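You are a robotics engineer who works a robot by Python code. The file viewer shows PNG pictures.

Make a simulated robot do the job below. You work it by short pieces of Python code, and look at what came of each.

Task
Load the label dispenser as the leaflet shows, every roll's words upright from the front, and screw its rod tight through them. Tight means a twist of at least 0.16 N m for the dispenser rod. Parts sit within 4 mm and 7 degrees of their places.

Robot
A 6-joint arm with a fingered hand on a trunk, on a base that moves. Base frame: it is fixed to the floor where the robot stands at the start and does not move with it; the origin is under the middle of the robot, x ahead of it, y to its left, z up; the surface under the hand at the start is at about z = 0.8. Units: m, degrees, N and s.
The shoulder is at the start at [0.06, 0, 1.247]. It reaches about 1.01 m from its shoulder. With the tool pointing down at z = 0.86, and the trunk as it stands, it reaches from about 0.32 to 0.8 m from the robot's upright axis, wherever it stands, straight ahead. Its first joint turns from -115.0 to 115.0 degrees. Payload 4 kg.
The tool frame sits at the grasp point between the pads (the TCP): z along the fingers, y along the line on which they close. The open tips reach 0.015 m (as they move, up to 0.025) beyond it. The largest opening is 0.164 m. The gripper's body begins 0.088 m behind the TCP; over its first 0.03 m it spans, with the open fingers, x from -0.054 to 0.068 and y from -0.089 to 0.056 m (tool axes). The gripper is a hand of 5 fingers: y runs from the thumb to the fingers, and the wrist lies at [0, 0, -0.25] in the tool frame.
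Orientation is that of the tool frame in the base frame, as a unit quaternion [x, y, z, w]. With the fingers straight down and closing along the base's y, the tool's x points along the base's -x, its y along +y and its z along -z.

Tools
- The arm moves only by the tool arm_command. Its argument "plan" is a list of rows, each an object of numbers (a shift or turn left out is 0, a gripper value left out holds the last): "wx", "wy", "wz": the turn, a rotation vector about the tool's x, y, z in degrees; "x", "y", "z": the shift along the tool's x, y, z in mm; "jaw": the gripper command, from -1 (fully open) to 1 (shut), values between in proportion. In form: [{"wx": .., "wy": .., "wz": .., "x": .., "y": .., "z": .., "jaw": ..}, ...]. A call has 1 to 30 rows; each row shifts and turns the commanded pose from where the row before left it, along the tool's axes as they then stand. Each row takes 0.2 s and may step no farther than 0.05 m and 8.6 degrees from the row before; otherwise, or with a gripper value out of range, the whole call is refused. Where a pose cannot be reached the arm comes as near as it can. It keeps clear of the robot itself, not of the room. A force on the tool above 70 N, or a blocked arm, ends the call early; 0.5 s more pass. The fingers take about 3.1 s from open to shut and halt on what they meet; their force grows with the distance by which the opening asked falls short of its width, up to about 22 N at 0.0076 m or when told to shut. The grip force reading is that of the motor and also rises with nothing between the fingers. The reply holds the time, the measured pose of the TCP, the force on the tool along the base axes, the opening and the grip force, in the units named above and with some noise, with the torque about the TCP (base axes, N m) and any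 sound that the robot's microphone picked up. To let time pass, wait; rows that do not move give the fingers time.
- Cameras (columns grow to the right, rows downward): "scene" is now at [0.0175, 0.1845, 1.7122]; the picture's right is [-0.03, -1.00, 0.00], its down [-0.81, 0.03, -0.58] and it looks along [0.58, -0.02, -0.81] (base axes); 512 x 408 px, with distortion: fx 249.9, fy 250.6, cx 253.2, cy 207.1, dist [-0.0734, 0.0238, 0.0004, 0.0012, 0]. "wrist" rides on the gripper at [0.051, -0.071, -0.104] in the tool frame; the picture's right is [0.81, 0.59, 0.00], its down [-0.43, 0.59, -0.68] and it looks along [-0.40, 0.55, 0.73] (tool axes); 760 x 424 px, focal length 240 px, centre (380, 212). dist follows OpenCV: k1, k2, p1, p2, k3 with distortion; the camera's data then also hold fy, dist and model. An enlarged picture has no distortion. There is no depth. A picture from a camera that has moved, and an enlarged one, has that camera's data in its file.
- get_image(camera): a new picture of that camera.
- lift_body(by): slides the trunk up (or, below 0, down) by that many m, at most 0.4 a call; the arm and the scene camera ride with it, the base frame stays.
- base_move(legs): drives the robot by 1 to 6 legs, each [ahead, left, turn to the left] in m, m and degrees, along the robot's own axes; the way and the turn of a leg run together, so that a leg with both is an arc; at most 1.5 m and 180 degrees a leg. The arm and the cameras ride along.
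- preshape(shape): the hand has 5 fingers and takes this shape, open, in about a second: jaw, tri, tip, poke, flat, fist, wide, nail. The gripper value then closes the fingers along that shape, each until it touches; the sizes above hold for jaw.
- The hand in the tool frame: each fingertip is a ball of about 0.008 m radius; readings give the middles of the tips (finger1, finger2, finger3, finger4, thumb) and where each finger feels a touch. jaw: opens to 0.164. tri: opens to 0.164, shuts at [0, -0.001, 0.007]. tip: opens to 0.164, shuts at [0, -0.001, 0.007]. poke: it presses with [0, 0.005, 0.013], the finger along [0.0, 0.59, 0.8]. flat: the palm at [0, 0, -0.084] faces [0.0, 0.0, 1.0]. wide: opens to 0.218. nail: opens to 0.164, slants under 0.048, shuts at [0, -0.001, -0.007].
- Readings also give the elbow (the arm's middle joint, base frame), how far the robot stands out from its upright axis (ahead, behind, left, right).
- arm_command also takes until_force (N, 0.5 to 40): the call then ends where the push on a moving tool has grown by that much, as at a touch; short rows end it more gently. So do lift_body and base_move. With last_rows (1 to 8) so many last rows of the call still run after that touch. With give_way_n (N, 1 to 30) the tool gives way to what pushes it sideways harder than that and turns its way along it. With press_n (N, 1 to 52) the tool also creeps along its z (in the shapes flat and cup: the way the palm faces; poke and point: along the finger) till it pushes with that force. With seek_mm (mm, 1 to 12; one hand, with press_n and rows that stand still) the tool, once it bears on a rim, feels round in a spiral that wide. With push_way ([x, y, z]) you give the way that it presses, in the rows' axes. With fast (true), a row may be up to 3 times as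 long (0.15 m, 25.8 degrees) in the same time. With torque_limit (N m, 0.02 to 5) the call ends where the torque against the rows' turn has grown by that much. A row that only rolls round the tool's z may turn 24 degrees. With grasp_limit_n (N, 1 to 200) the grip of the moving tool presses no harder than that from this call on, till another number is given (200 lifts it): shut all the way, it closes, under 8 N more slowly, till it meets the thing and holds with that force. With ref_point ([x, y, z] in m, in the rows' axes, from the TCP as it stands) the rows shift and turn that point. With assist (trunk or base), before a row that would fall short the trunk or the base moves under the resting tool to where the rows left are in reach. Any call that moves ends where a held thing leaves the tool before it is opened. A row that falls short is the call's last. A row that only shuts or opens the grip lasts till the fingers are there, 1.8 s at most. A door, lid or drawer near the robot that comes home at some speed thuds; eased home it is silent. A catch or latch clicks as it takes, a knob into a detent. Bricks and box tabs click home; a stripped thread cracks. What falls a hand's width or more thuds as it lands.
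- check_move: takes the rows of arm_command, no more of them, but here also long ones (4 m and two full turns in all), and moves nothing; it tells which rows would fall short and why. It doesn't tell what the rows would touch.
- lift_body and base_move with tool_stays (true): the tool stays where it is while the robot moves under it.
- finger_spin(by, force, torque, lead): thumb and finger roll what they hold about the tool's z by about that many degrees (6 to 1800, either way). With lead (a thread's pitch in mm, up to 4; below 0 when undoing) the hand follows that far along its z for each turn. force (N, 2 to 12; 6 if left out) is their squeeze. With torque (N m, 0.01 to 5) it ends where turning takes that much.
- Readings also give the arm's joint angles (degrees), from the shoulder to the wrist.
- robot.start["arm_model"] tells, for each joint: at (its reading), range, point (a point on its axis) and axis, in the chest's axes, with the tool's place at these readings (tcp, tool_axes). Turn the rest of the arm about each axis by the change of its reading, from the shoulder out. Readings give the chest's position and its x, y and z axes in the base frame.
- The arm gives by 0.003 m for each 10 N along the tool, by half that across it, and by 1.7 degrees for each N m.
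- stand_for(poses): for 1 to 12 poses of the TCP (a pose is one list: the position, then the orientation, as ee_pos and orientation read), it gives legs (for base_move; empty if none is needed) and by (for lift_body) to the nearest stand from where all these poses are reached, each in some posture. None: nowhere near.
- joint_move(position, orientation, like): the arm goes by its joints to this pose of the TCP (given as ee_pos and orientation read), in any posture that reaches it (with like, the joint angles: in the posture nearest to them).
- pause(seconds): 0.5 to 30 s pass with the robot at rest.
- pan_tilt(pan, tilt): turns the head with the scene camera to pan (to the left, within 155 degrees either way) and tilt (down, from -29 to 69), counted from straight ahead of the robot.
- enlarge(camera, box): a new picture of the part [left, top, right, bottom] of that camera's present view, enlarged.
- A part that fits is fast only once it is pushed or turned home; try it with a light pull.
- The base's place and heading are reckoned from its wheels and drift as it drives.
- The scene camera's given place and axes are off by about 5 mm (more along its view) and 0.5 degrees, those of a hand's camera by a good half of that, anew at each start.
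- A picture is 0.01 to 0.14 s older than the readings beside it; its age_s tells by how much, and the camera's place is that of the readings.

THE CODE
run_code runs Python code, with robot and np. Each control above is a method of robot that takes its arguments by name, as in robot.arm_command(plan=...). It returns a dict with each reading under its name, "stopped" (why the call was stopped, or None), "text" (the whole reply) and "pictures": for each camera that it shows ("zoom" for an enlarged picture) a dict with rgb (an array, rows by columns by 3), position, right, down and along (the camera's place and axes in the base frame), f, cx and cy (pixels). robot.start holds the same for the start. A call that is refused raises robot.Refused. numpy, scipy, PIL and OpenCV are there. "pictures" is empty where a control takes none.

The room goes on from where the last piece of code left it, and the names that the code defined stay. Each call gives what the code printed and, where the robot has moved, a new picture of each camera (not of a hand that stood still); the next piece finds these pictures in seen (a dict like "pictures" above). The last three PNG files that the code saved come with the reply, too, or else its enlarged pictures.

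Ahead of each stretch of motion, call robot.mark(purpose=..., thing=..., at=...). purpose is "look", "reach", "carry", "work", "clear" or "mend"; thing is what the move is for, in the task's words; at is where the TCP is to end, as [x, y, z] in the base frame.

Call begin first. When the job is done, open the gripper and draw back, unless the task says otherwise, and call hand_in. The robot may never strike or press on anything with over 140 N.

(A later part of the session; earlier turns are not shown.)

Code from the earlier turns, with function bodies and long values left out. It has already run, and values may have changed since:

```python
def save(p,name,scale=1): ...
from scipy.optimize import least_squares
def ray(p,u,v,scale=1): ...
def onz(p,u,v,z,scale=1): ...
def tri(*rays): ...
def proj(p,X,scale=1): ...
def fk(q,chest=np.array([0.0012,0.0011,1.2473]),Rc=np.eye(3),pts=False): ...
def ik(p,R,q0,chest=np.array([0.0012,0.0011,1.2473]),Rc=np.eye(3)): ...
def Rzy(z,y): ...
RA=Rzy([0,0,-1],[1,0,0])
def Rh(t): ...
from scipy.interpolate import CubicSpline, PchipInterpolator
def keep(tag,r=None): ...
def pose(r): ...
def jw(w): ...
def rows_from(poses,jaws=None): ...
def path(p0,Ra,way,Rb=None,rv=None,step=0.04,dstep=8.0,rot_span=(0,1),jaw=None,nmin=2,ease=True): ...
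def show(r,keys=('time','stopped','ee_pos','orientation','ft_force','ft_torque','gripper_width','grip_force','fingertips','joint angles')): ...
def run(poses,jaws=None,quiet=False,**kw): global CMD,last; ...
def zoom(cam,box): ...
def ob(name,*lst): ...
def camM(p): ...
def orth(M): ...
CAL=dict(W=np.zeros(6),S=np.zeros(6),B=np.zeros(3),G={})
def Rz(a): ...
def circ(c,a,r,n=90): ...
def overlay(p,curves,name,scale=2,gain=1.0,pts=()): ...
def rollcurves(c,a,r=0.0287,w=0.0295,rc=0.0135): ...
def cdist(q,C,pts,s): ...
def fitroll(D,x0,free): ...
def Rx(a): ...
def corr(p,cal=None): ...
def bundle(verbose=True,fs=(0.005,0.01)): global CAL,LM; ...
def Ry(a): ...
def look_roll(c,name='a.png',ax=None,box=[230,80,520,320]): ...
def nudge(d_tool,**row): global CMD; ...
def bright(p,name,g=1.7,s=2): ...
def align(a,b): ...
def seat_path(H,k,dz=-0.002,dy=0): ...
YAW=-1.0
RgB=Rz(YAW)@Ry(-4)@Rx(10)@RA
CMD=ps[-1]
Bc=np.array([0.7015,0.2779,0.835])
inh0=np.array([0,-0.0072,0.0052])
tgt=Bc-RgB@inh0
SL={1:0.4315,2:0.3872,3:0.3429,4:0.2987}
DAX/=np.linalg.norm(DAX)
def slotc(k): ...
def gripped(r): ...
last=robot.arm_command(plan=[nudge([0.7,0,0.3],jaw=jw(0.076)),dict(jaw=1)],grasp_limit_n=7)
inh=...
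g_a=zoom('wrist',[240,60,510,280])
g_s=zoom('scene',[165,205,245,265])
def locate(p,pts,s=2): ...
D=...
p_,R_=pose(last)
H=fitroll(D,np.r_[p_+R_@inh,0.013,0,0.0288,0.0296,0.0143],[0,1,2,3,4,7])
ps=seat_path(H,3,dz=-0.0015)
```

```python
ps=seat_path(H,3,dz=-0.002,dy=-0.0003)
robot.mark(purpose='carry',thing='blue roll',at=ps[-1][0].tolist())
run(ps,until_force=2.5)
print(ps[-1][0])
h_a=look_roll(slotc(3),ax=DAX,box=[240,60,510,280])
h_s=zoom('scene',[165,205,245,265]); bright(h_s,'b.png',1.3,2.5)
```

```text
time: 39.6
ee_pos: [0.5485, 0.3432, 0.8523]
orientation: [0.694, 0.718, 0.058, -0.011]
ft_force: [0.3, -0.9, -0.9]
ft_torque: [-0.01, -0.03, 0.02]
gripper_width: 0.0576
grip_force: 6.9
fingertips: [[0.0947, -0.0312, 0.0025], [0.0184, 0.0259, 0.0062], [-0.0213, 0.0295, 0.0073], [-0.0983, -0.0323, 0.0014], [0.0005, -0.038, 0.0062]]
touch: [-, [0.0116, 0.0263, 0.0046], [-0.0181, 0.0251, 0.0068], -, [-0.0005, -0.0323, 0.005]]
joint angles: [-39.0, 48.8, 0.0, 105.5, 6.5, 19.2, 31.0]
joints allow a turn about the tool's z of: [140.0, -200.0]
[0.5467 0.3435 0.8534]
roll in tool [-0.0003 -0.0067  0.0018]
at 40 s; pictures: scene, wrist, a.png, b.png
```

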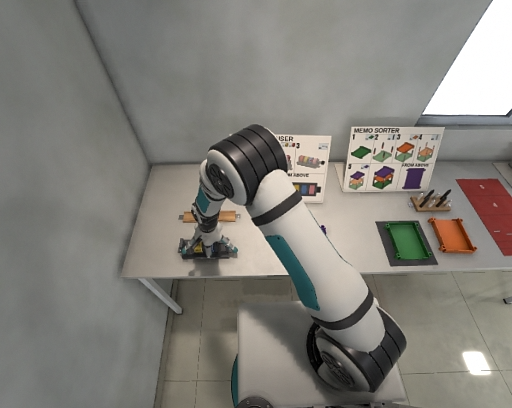

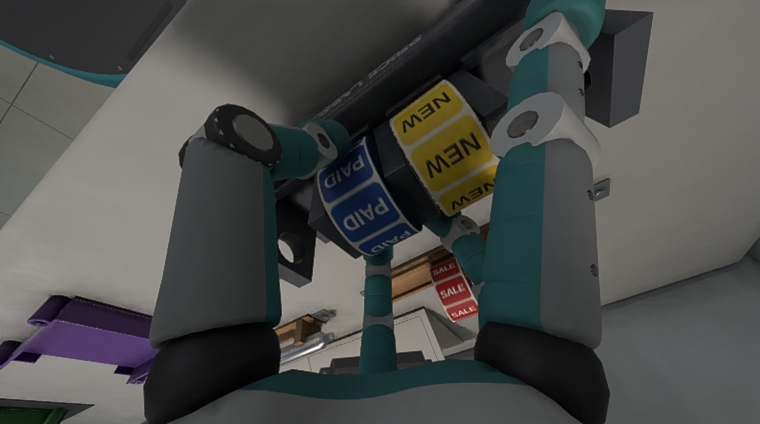

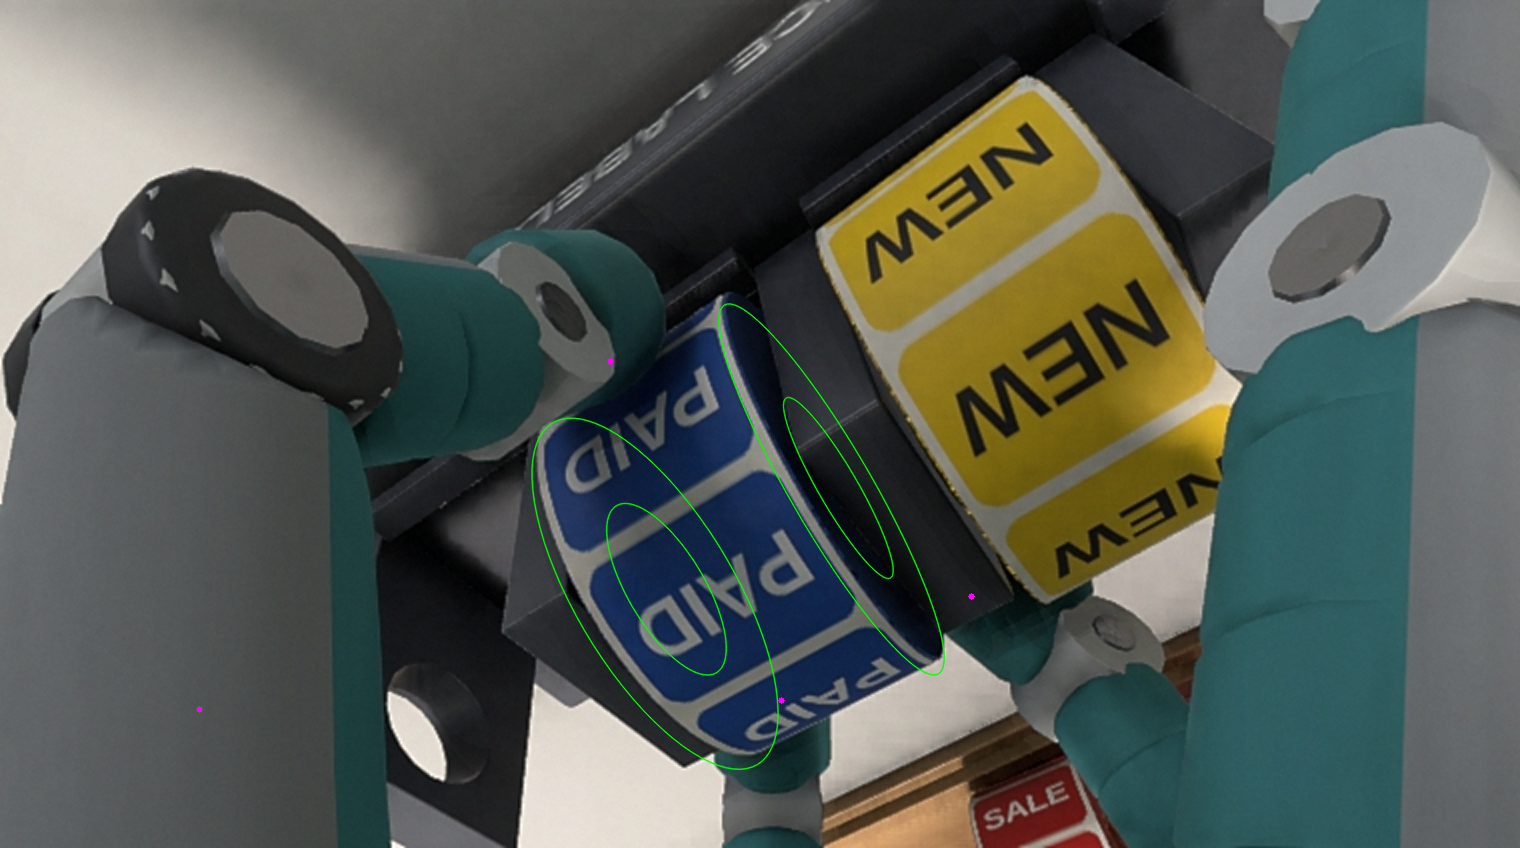

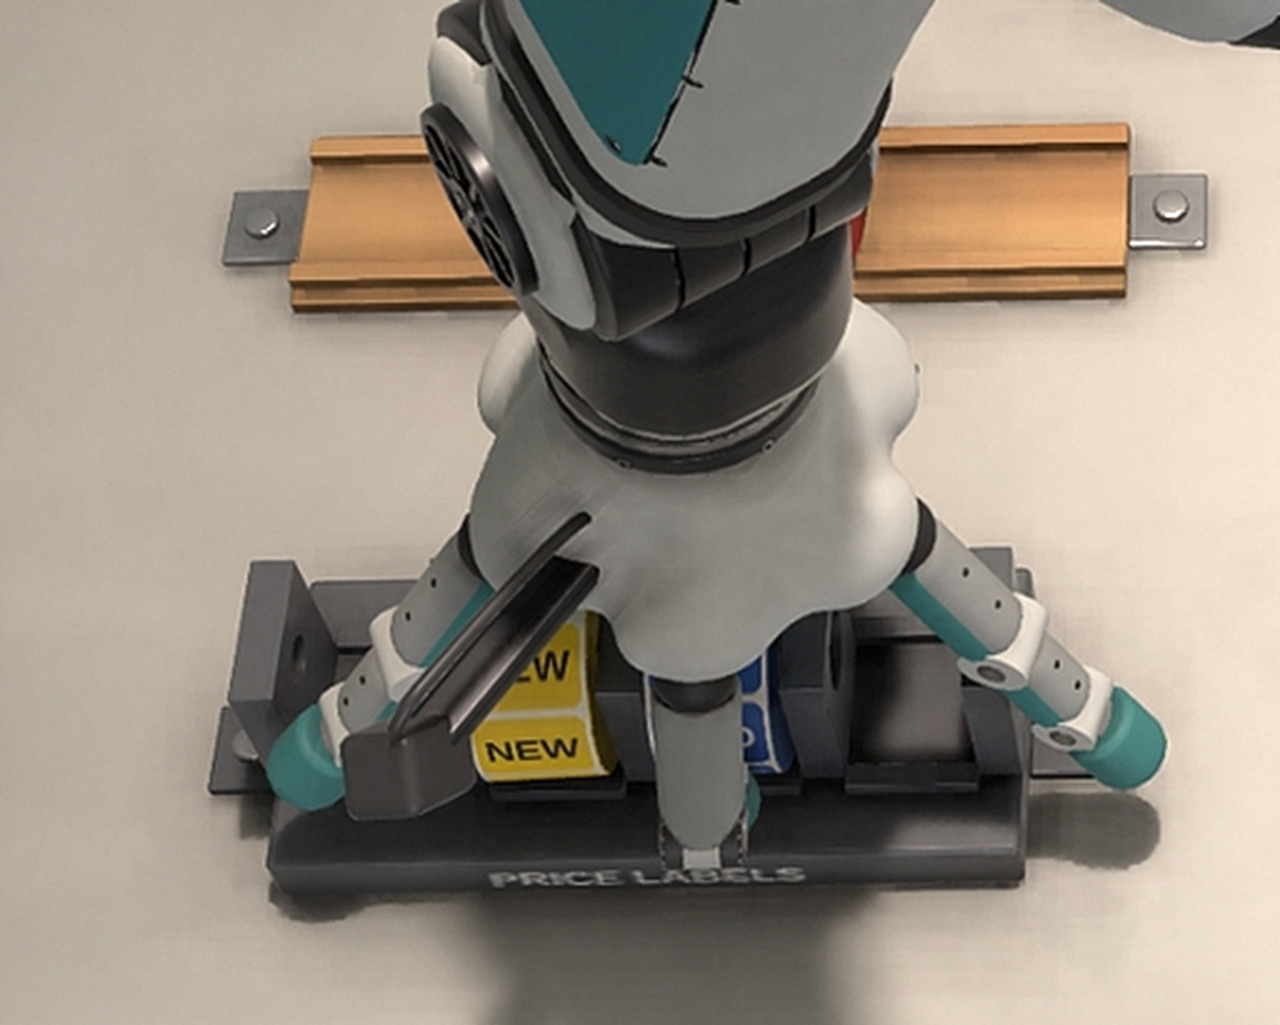

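```python
Rc=np.array([0.7022,0.3340,0.835])
RgR=Rz(YAW)@Ry(0)@Rx(15)@RA
inh0=np.array([0,-0.0068,0.0062])
tgt=Rc-RgR@inh0
robot.mark(purpose='clear',thing='blue roll',at=(CMD[0]+[0,0,0.05]).tolist())
ps=path(*CMD,[CMD[0]+[0,0,0.05]],CMD[1],step=0.018)
last=robot.arm_command(plan=[dict(jaw=jw(0.088))]+rows_from(ps));CMD=ps[-1];show(last)
i_a=look_roll(slotc(3),ax=DAX,box=[240,20,510,240]); i_a['g']='W12'
robot.mark(purpose='reach',thing='red roll',at=tgt.tolist())
ps=path(*CMD,[CMD[0]+[0.025,-0.002,0.024],tgt+[-0.035,0.002,0.078],tgt+[0,0,0.055]],RgR,step=0.035)
run(ps,[None]+[jw(0.094)]*(len(ps)-1))
i_b=look_roll(Rc,'b.png',box=[230,40,520,280]); i_b['g']='W13'
i_s=zoom('scene',[165,205,245,265]); bright(i_s,'c.png',1.3,2.5)
```

```text
time: 41.9
ee_pos: [0.5481, 0.3445, 0.902]
orientation: [0.694, 0.718, 0.058, -0.012]
ft_force: [-0.5, -0.6, 0.2]
ft_torque: [-0.02, 0.01, 0.01]
gripper_width: 0.089
grip_force: 0.1
fingertips: [[0.1135, -0.036, -0.0109], [0.0296, 0.0415, 0.0061], [-0.0318, 0.0418, 0.0072], [-0.1107, -0.0358, -0.0084], [0.0001, -0.0536, 0.0062]]
joint angles: [-39.1, 42.1, 0.0, 107.8, 5.3, 23.6, 32.4]
joints allow a turn about the tool's z of: [140.0, -200.0]
roll in tool [-0.0064 -0.0096  0.0511]
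time: 43.8
ee_pos: [0.7086, 0.3334, 0.8967]
orientation: [0.707, 0.695, 0.095, -0.092]
ft_force: [-0.8, 0.0, 0.1]
ft_torque: [-0.03, -0.01, 0.02]
gripper_width: 0.0932
grip_force: 0.0
fingertips: [[0.1135, -0.036, -0.0109], [0.0323, 0.0437, 0.0061], [-0.0319, 0.0444, 0.0072], [-0.11, -0.036, -0.0077], [-0.0002, -0.0535, 0.0057]]
joint angles: [-25.1, 57.0, 0.0, 79.4, 22.3, 38.6, 9.2]
joints allow a turn about the tool's z of: [160.0, -180.0]
roll in tool [-0.0157 -0.0065  0.0597]
at 44 s; pictures: scene, wrist, a.png, b.png, c.png
```

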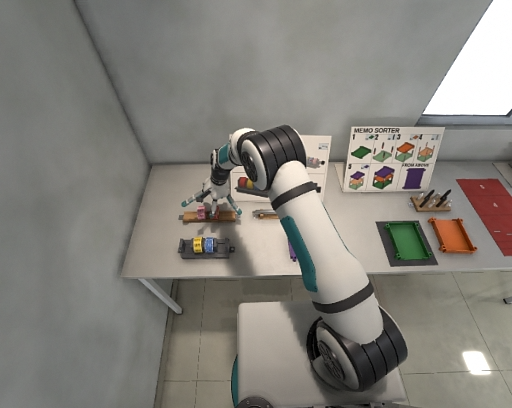

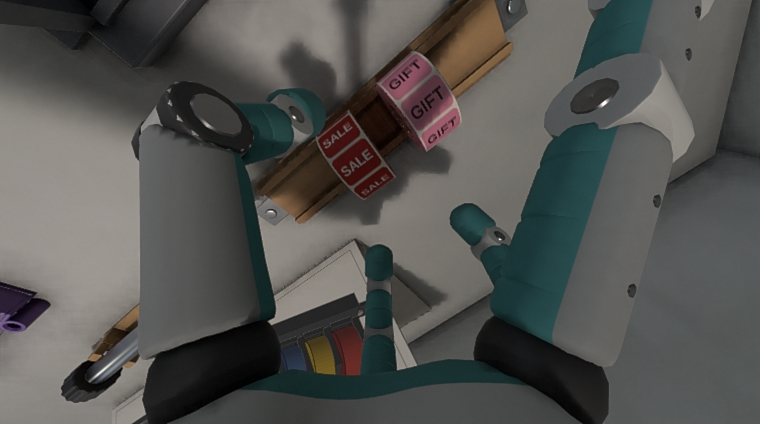

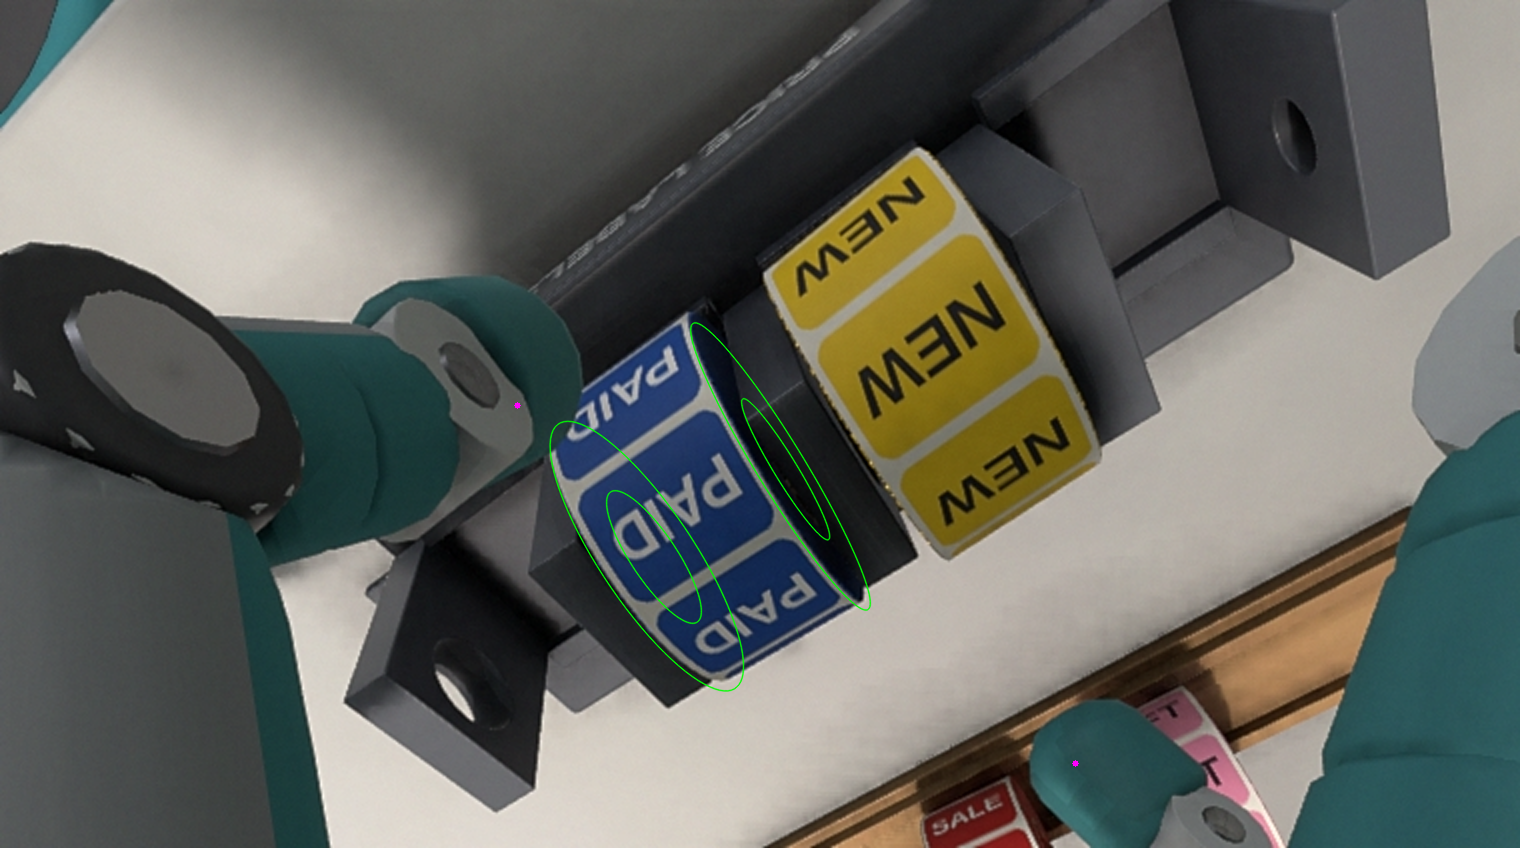

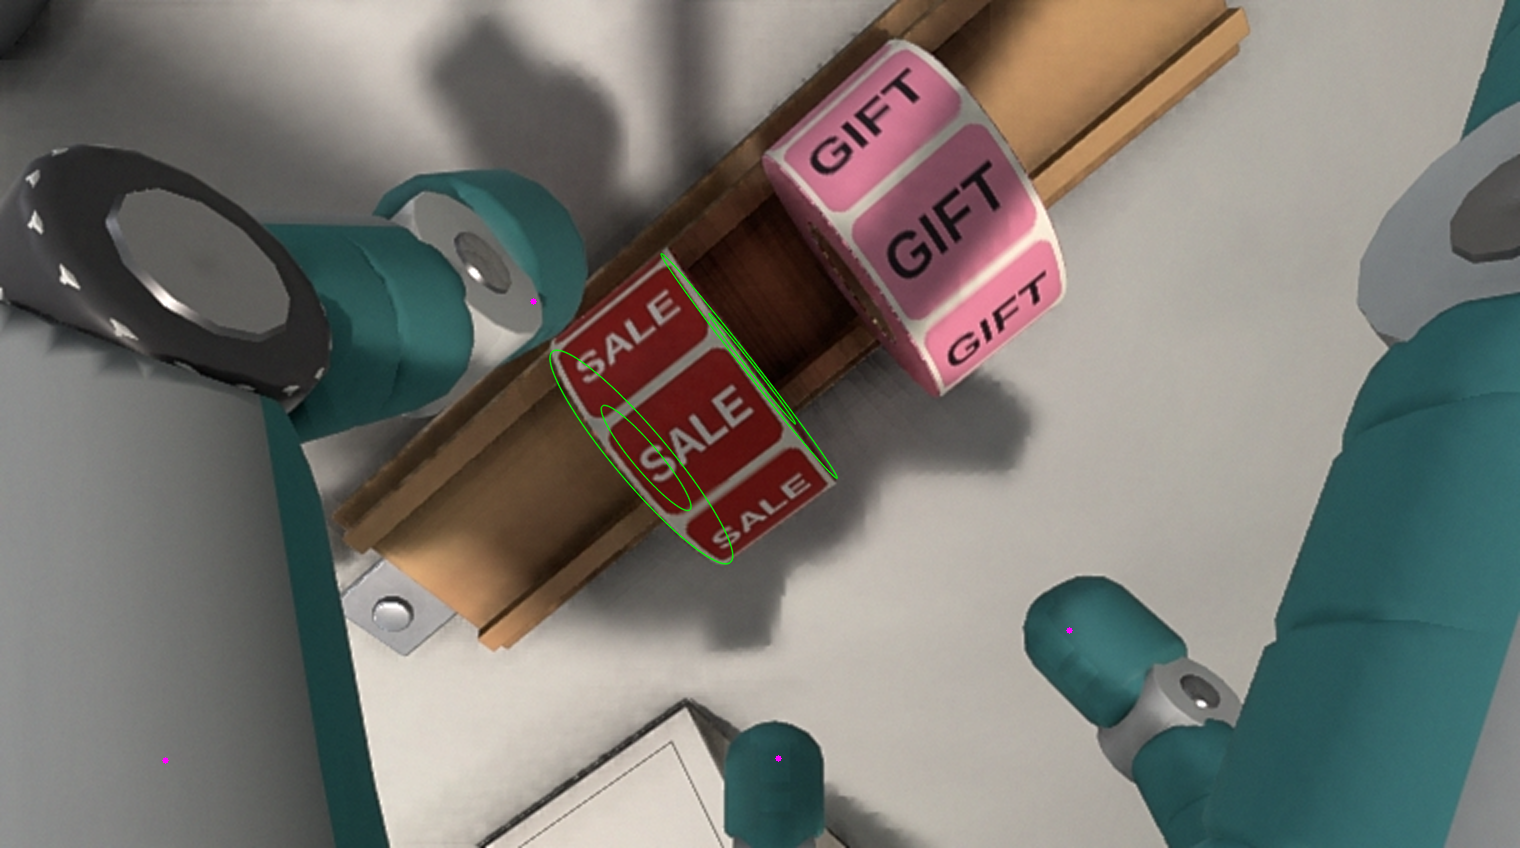

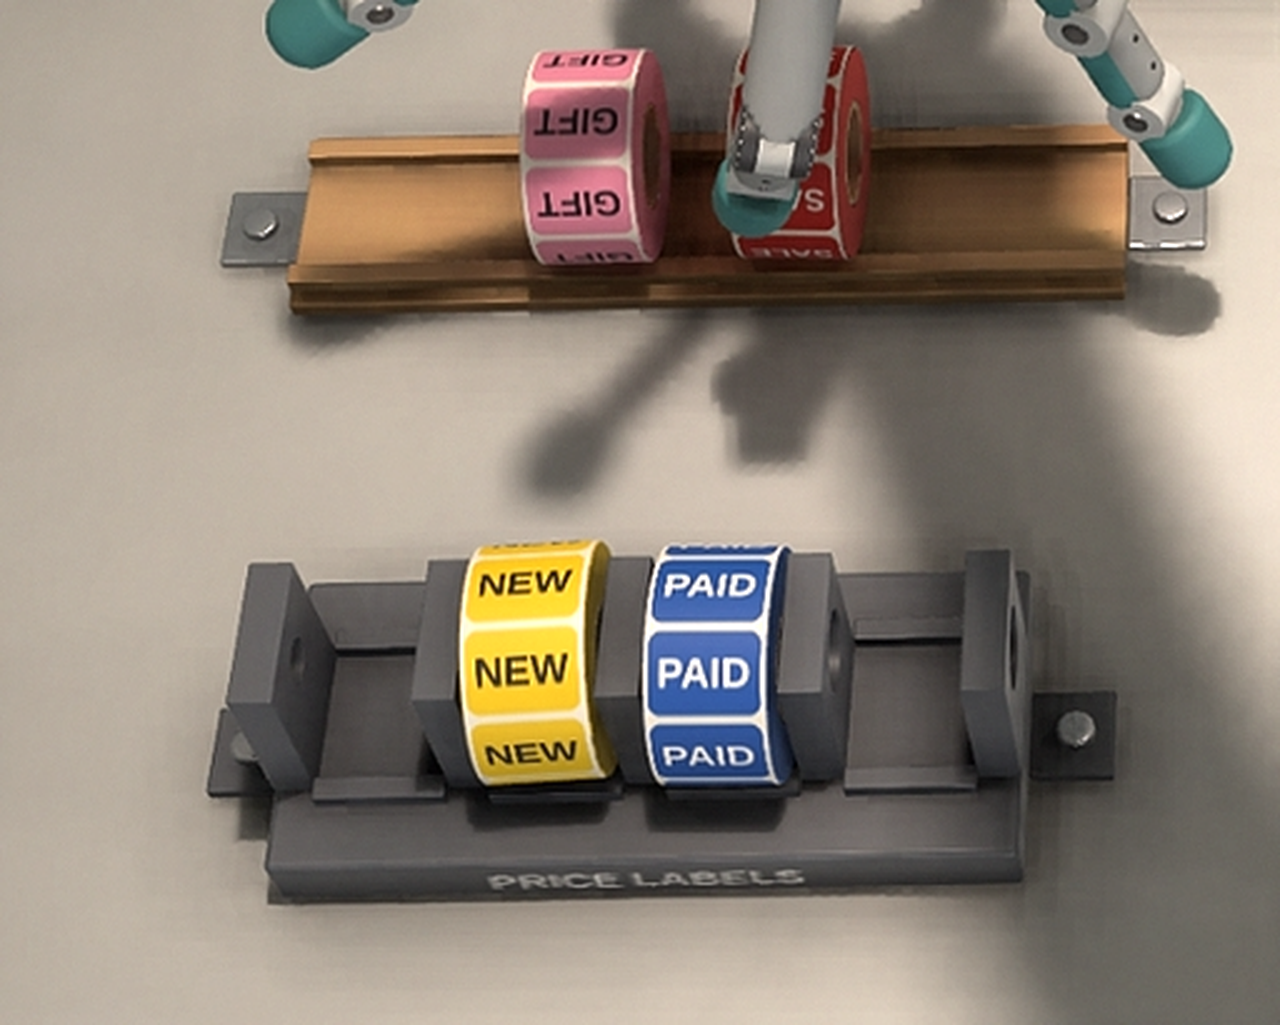

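```python
Rc=np.array([0.7021,0.3343,0.8348])
tgt=Rc-RgR@inh0
robot.mark(purpose='reach',thing='red roll',at=tgt.tolist())
ps=path(*CMD,[tgt+[0,0,0.0005]],RgR,step=0.016)
run(ps,[None]*(len(ps)-1)+[jw(0.088)])
j_a=look_roll(Rc)
```

```text
time: 45.3
ee_pos: [0.7097, 0.3328, 0.8409]
orientation: [0.706, 0.695, 0.096, -0.092]
ft_force: [0.2, -0.2, 0.5]
ft_torque: [0.02, 0.02, -0.02]
gripper_width: 0.0896
grip_force: 0.1
fingertips: [[0.1104, -0.036, -0.0097], [0.0307, 0.0429, 0.0067], [-0.0306, 0.0434, 0.0076], [-0.11, -0.036, -0.0077], [0.0002, -0.0526, 0.0058]]
joint angles: [-25.1, 63.7, 0.0, 76.2, 24.1, 35.4, 6.9]
joints allow a turn about the tool's z of: [160.0, -180.0]
roll in tool [-0.0003 -0.0076  0.0062]
at 45 s; pictures: scene, wrist, a.png
```

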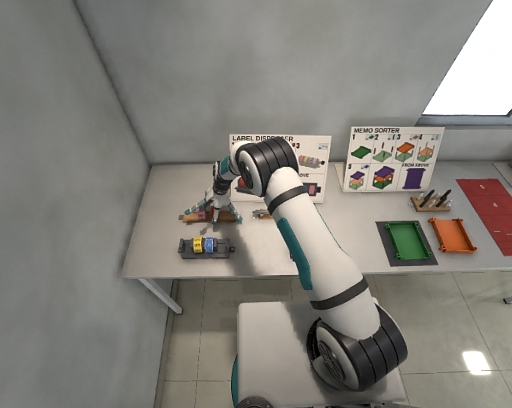

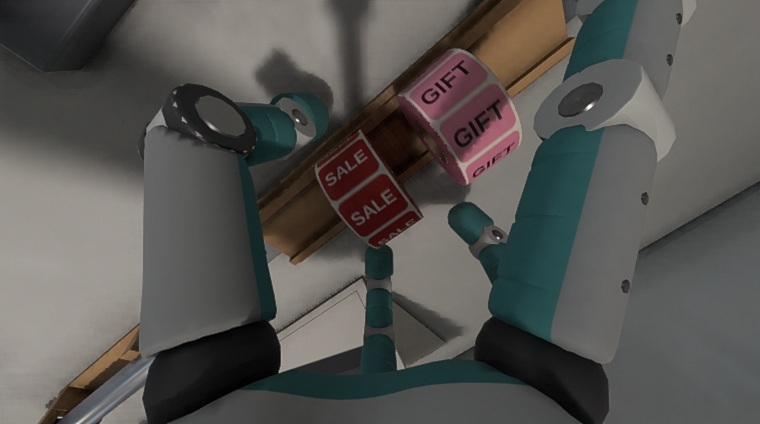

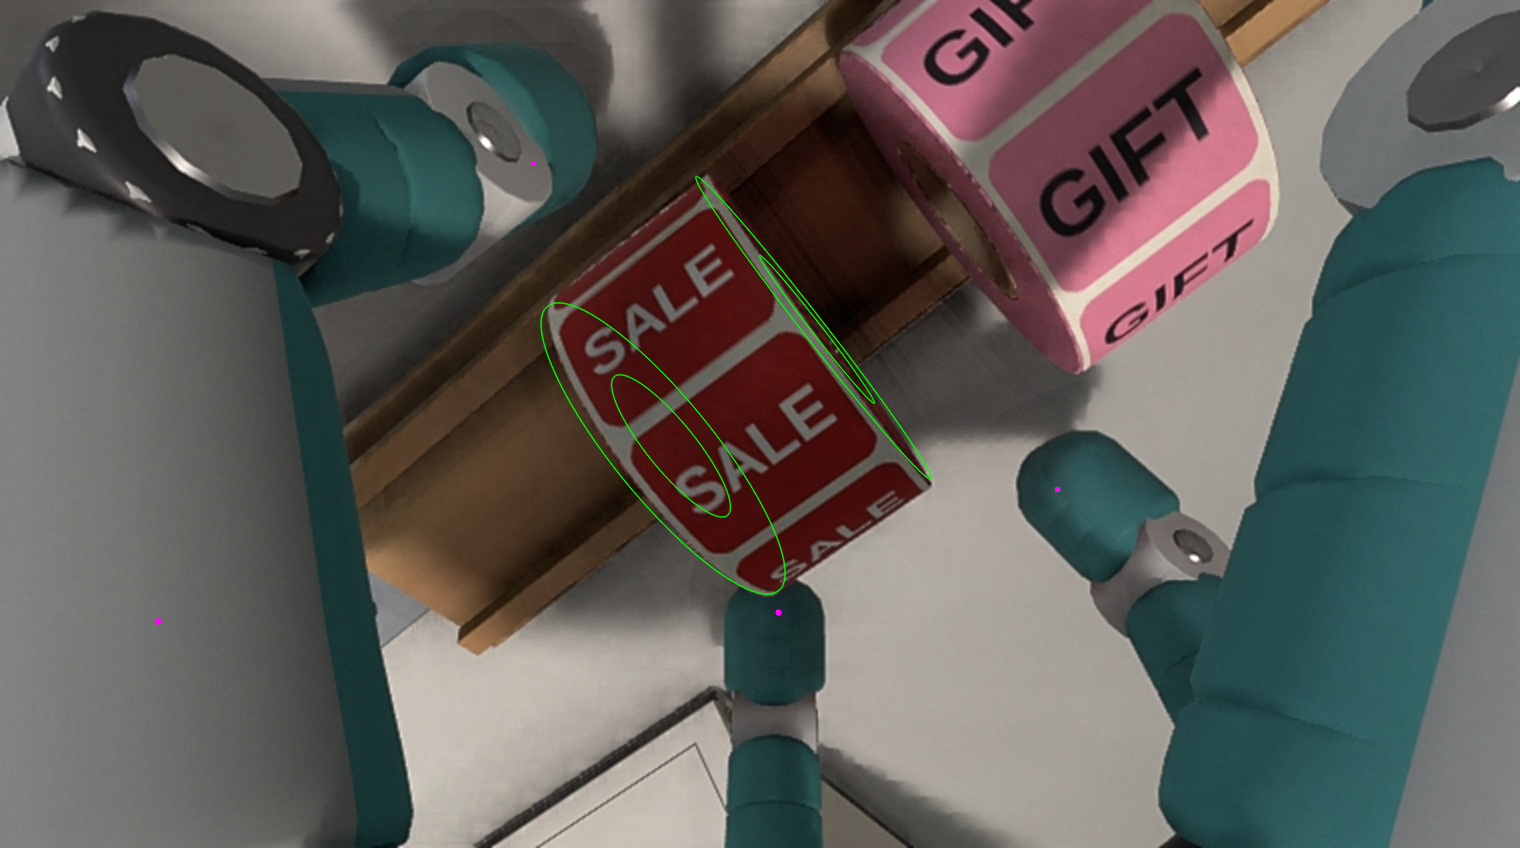

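```python
robot.mark(purpose='reach',thing='red roll',at=tgt.tolist())
last=robot.arm_command(plan=[dict(jaw=jw(0.076)),dict(jaw=1)],grasp_limit_n=6); show(last)
if gripped(last):
    robot.mark(purpose='carry',thing='red roll',at=(slotc(1)+[-0.007,0,0.005]).tolist())
    ps=path(*CMD,[CMD[0]+[0,0,0.028]],CMD[1],step=0.010)
    run(ps)
k_a=zoom('wrist',[240,60,510,280]); k_a['g']='W14'; bright(k_a,'a.png')
```

```text
time: 47.4
ee_pos: [0.7095, 0.3328, 0.841]
orientation: [0.706, 0.695, 0.096, -0.092]
ft_force: [-0.1, -0.1, 0.4]
mean force: [0.13, -0.01, 0.31]
ft_torque: [-0.04, -0.03, -0.02]
gripper_width: 0.0586
grip_force: 6.2
fingertips: [[0.1105, -0.0362, -0.0089], [0.0199, 0.0274, 0.0065], [-0.0199, 0.0275, 0.0073], [-0.11, -0.036, -0.0077], [0.0, -0.0409, 0.0061]]
touch: [-, [0.0153, 0.0231, 0.0059], [-0.0159, 0.0218, 0.0067], -, [-0.0004, -0.0347, 0.0059]]
joint angles: [-25.1, 63.6, 0.0, 76.2, 24.0, 35.4, 6.9]
joints allow a turn about the tool's z of: [160.0, -180.0]
time: 48.5
ee_pos: [0.709, 0.3319, 0.8691]
orientation: [0.707, 0.695, 0.096, -0.092]
ft_force: [-0.3, 0.3, -1.4]
ft_torque: [0.04, 0.02, -0.01]
gripper_width: 0.0588
grip_force: 6.2
fingertips: [[0.0917, -0.0302, 0.004], [0.0199, 0.0272, 0.0059], [-0.0199, 0.0275, 0.0073], [-0.0995, -0.0321, 0.0009], [-0.0004, -0.0389, 0.0054]]
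touch: [-, [0.0152, 0.0226, 0.0066], [-0.0155, 0.0221, 0.0057], -, [-0.0009, -0.0346, 0.0057]]
joint angles: [-25.0, 60.1, 0.0, 78.2, 23.2, 36.8, 7.9]
joints allow a turn about the tool's z of: [160.0, -180.0]
at 49 s; pictures: scene, wrist, a.png
```

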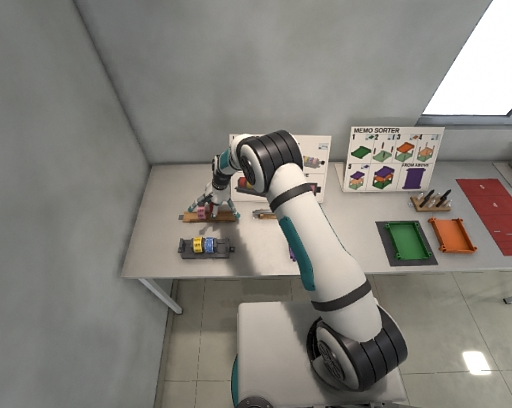

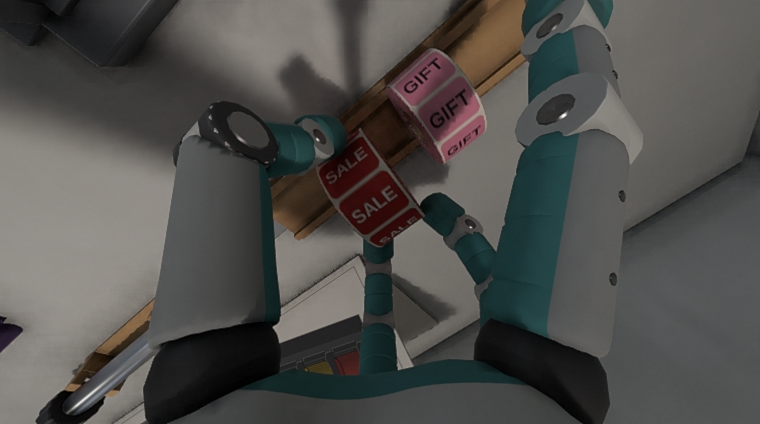

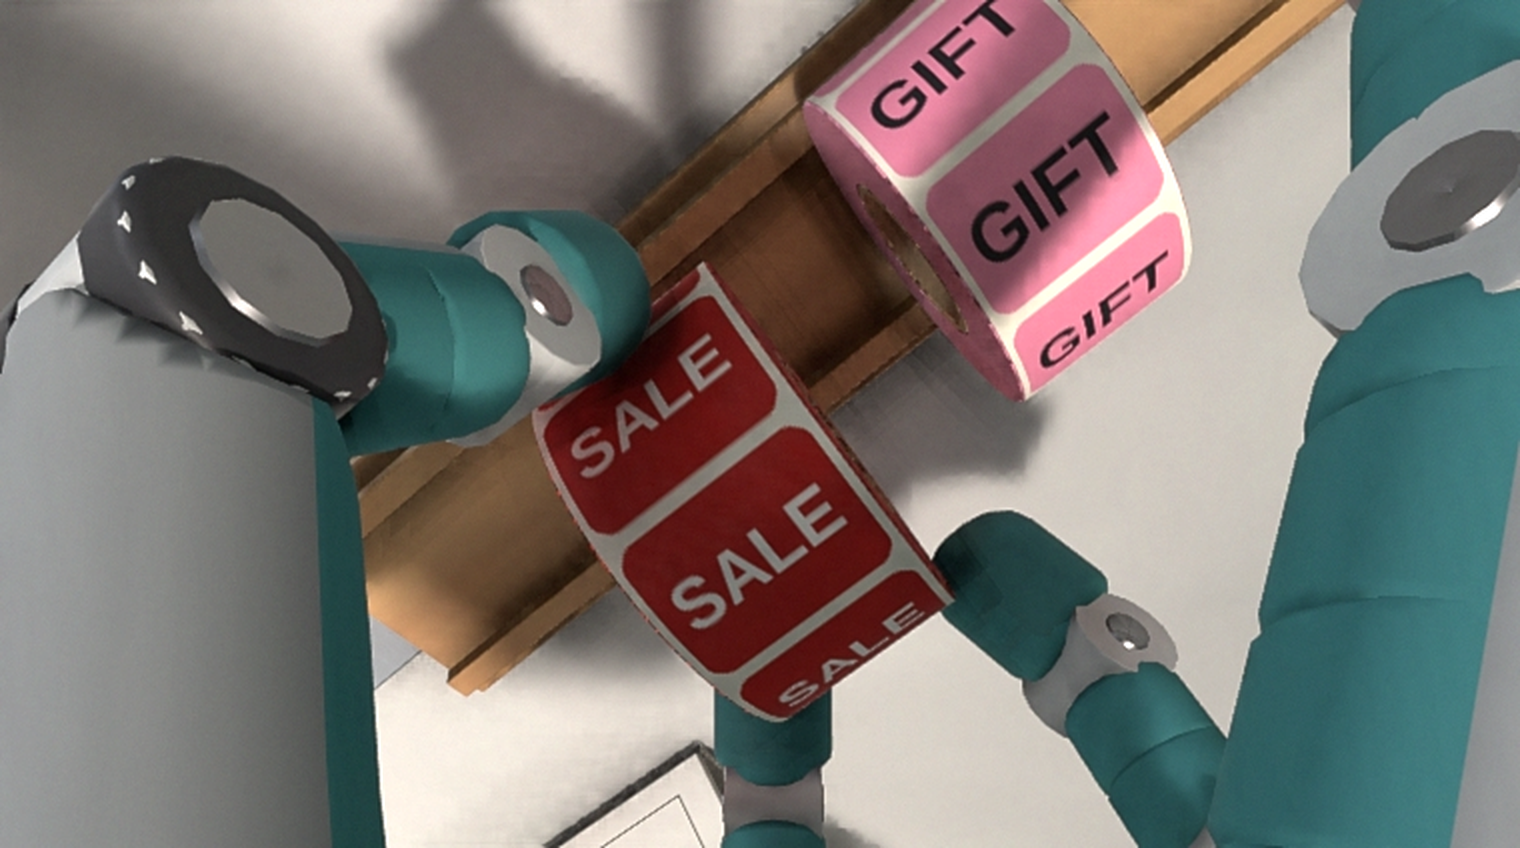

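```python
inh=np.array([0.0003,-0.0068,0.0068])
Rg=Rz(180)@CMD[1]
hov=slotc(1)+[0,0,0.053]-Rg@inh
p0=CMD[0]
# lift, then a steady turn along the carry, then settle to the hover
way=np.array([p0,p0+[-0.006,0.002,0.035],p0+[-0.035,0.018,0.068],hov+[0.03,-0.02,0.035],hov+[0.003,-0.002,0.022],hov])
tk=np.array([0,2.5,7,21,26.5,29]);f=PchipInterpolator(tk,way)
n=29;v=np.array([0,1.5,4,6.5]+[8]*20+[5.5,2.5,0,0,0]);ang=np.r_[0,np.cumsum(v)]*180/v.sum()
ps=[(f(i),Rz(ang[i])@CMD[1]) for i in range(n+1)]
print(np.diff(ang).max(),robot.check_move(plan=rows_from(ps))['text'])
robot.mark(purpose='carry',thing='red roll',at=(slotc(1)-Rg@inh).tolist())
run(ps)
l_a=zoom('wrist',[240,40,510,280]); l_a['g']='W15'; bright(l_a,'a.png')
l_s=zoom('scene',[165,205,245,265]); l_s['g']='S15'; bright(l_s,'b.png',1.3,2.5)
```

```text
8.0 every row is in reach
fingertips at the last pose, as now bent (base frame): [[0.566, 0.343, 0.928], [0.51, 0.413, 0.908], [0.511, 0.451, 0.897], [0.571, 0.528, 0.883], [0.578, 0.431, 0.903]]
time: 54.8
ee_pos: [0.5376, 0.4327, 0.9108]
orientation: [-0.694, 0.708, -0.091, -0.094]
ft_force: [-0.2, 0.4, 0.2]
ft_torque: [-0.03, -0.02, 0.0]
gripper_width: 0.0589
grip_force: 5.7
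fingertips: [[0.0891, -0.0291, 0.0051], [0.0199, 0.0272, 0.0059], [-0.0199, 0.0275, 0.0073], [-0.0995, -0.0321, 0.0009], [-0.0004, -0.0389, 0.0054]]
touch: [-, [0.0153, 0.0233, 0.0064], [-0.0164, 0.0223, 0.0062], -, [-0.0003, -0.035, 0.0055]]
joint angles: [-51.2, 56.9, 0.0, 77.3, -10.6, 58.1, -121.1]
joints allow a turn about the tool's z of: [290.0, -50.0]
at 55 s; pictures: scene, wrist, a.png, b.png
```

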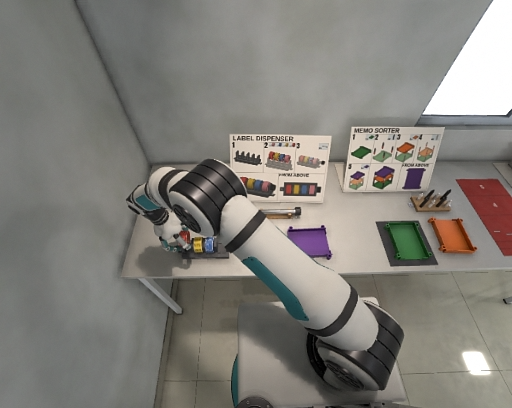

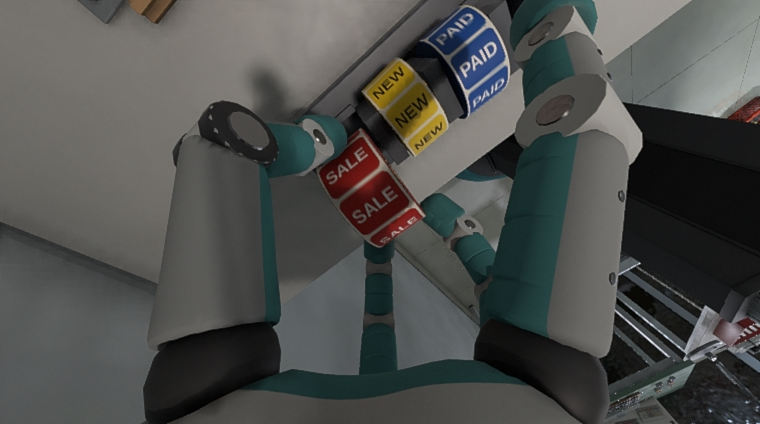

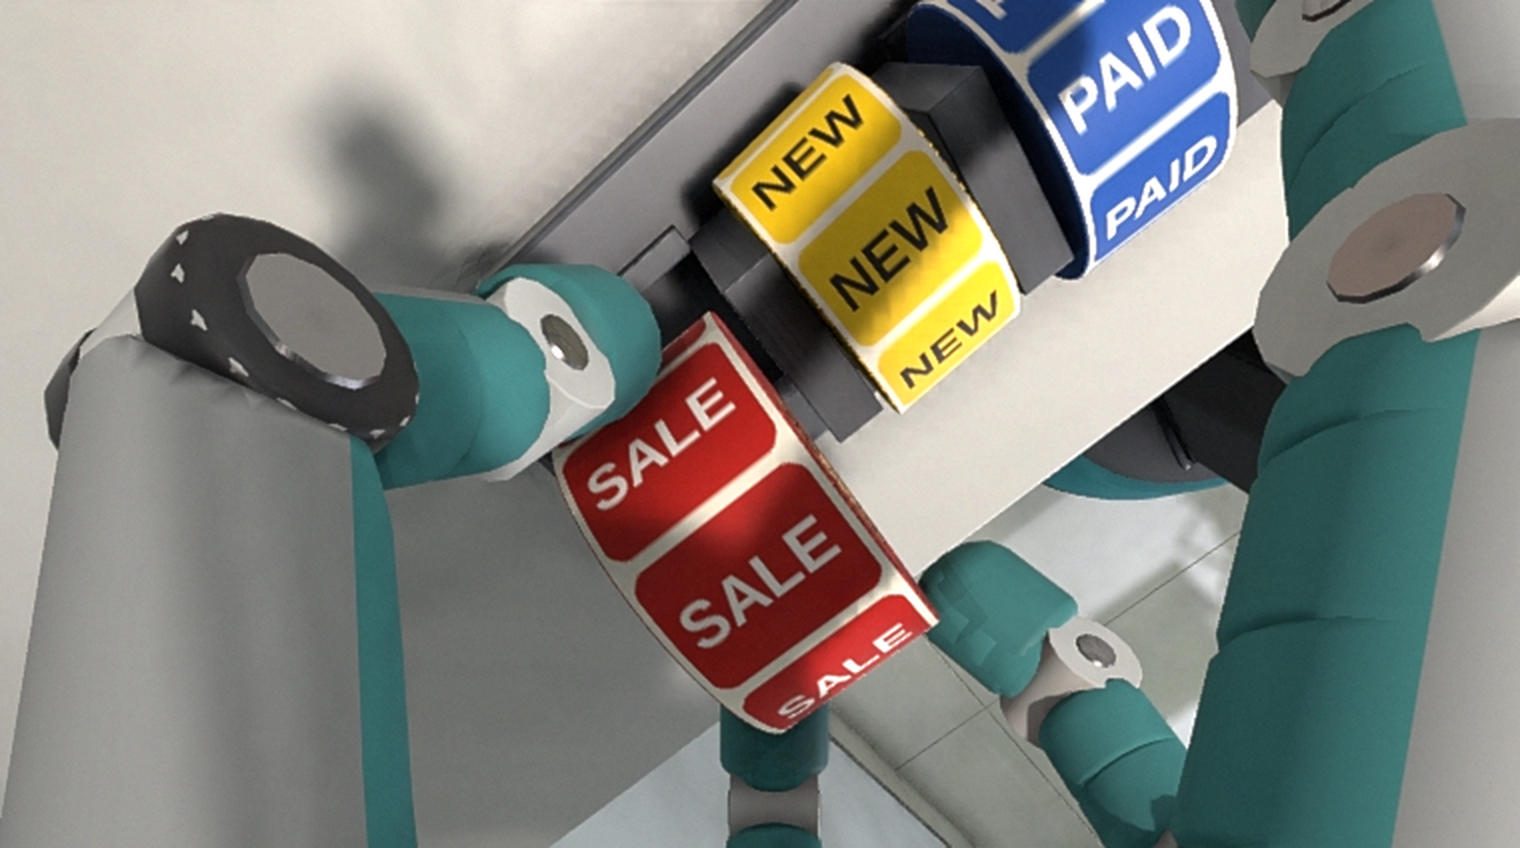

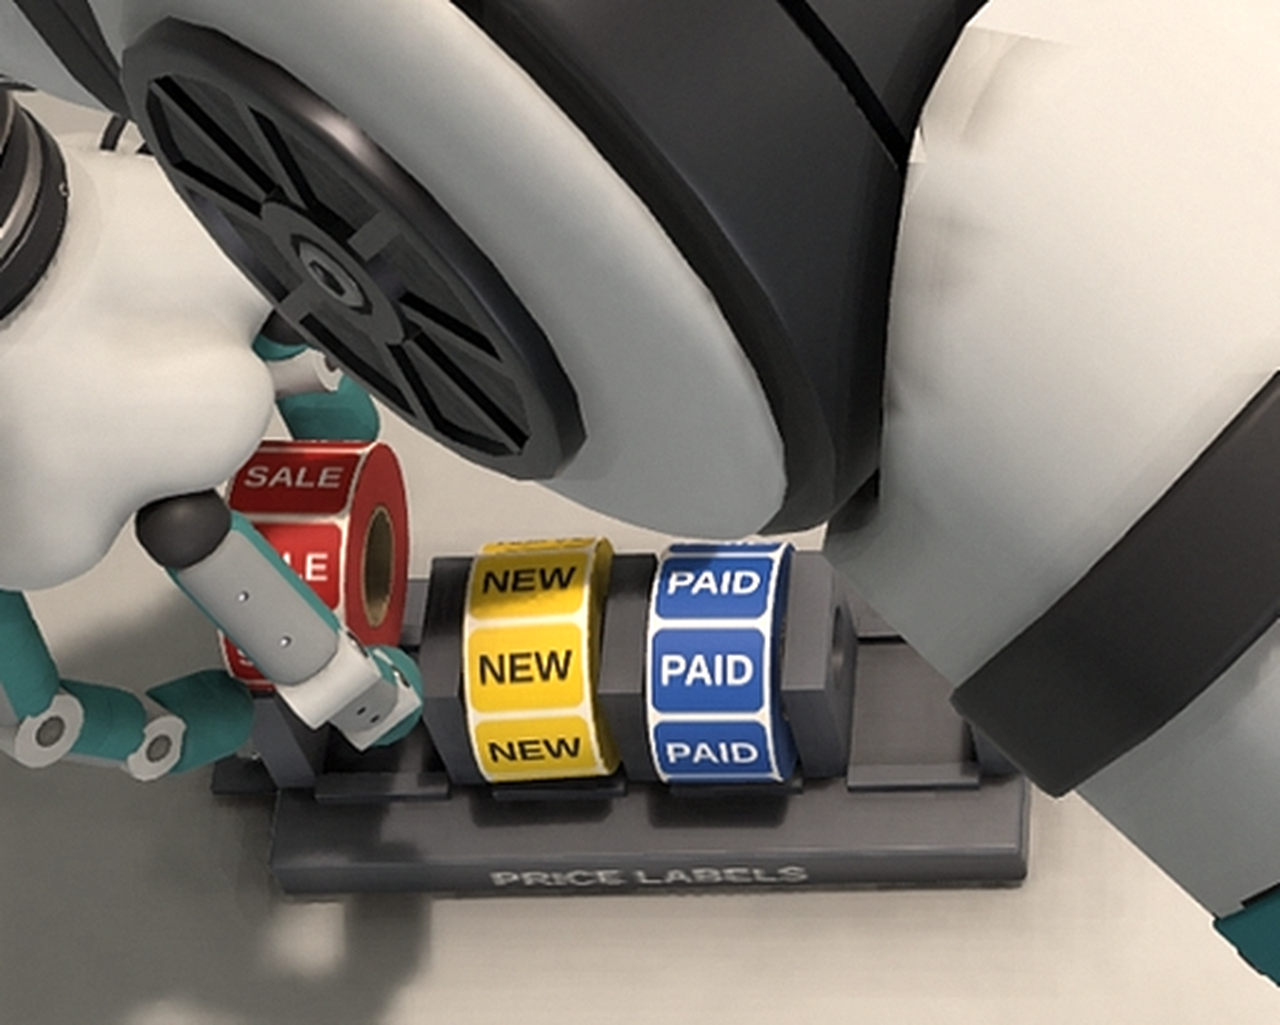

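```python
l_b=zoom('wrist',[345,50,475,175]); l_b['g']='W15'; bright(l_b,'a.png',2.2)
l_c=zoom('wrist',[60,0,200,60]); l_c['g']='W15'; bright(l_c,'b.png',1.5)
for n in ['w2fl','w2fr','w2nl','w2nr','w3fr','w3nr']: print(n,proj(corr(l_b),LM[n],2))
for n in ['tbL','ttLn','ttLf']: print(n,proj(corr(l_c),LM[n],2))
```

```text
w2fl [[457.6851 560.3088]]
w2fr [[543.1401 486.9887]]
w2nl [[677.442  829.7366]]
w2nr [[753.9983 764.9077]]
w3fr [[937.7616 143.6967]]
w3nr [[1111.6495  485.4926]]
tbL [[379.3082  35.54  ]]
ttLn [[569.7005 379.7076]]
ttLf [[ 30.4617 -54.6327]]
at 55 s; pictures: a.png, b.png
```

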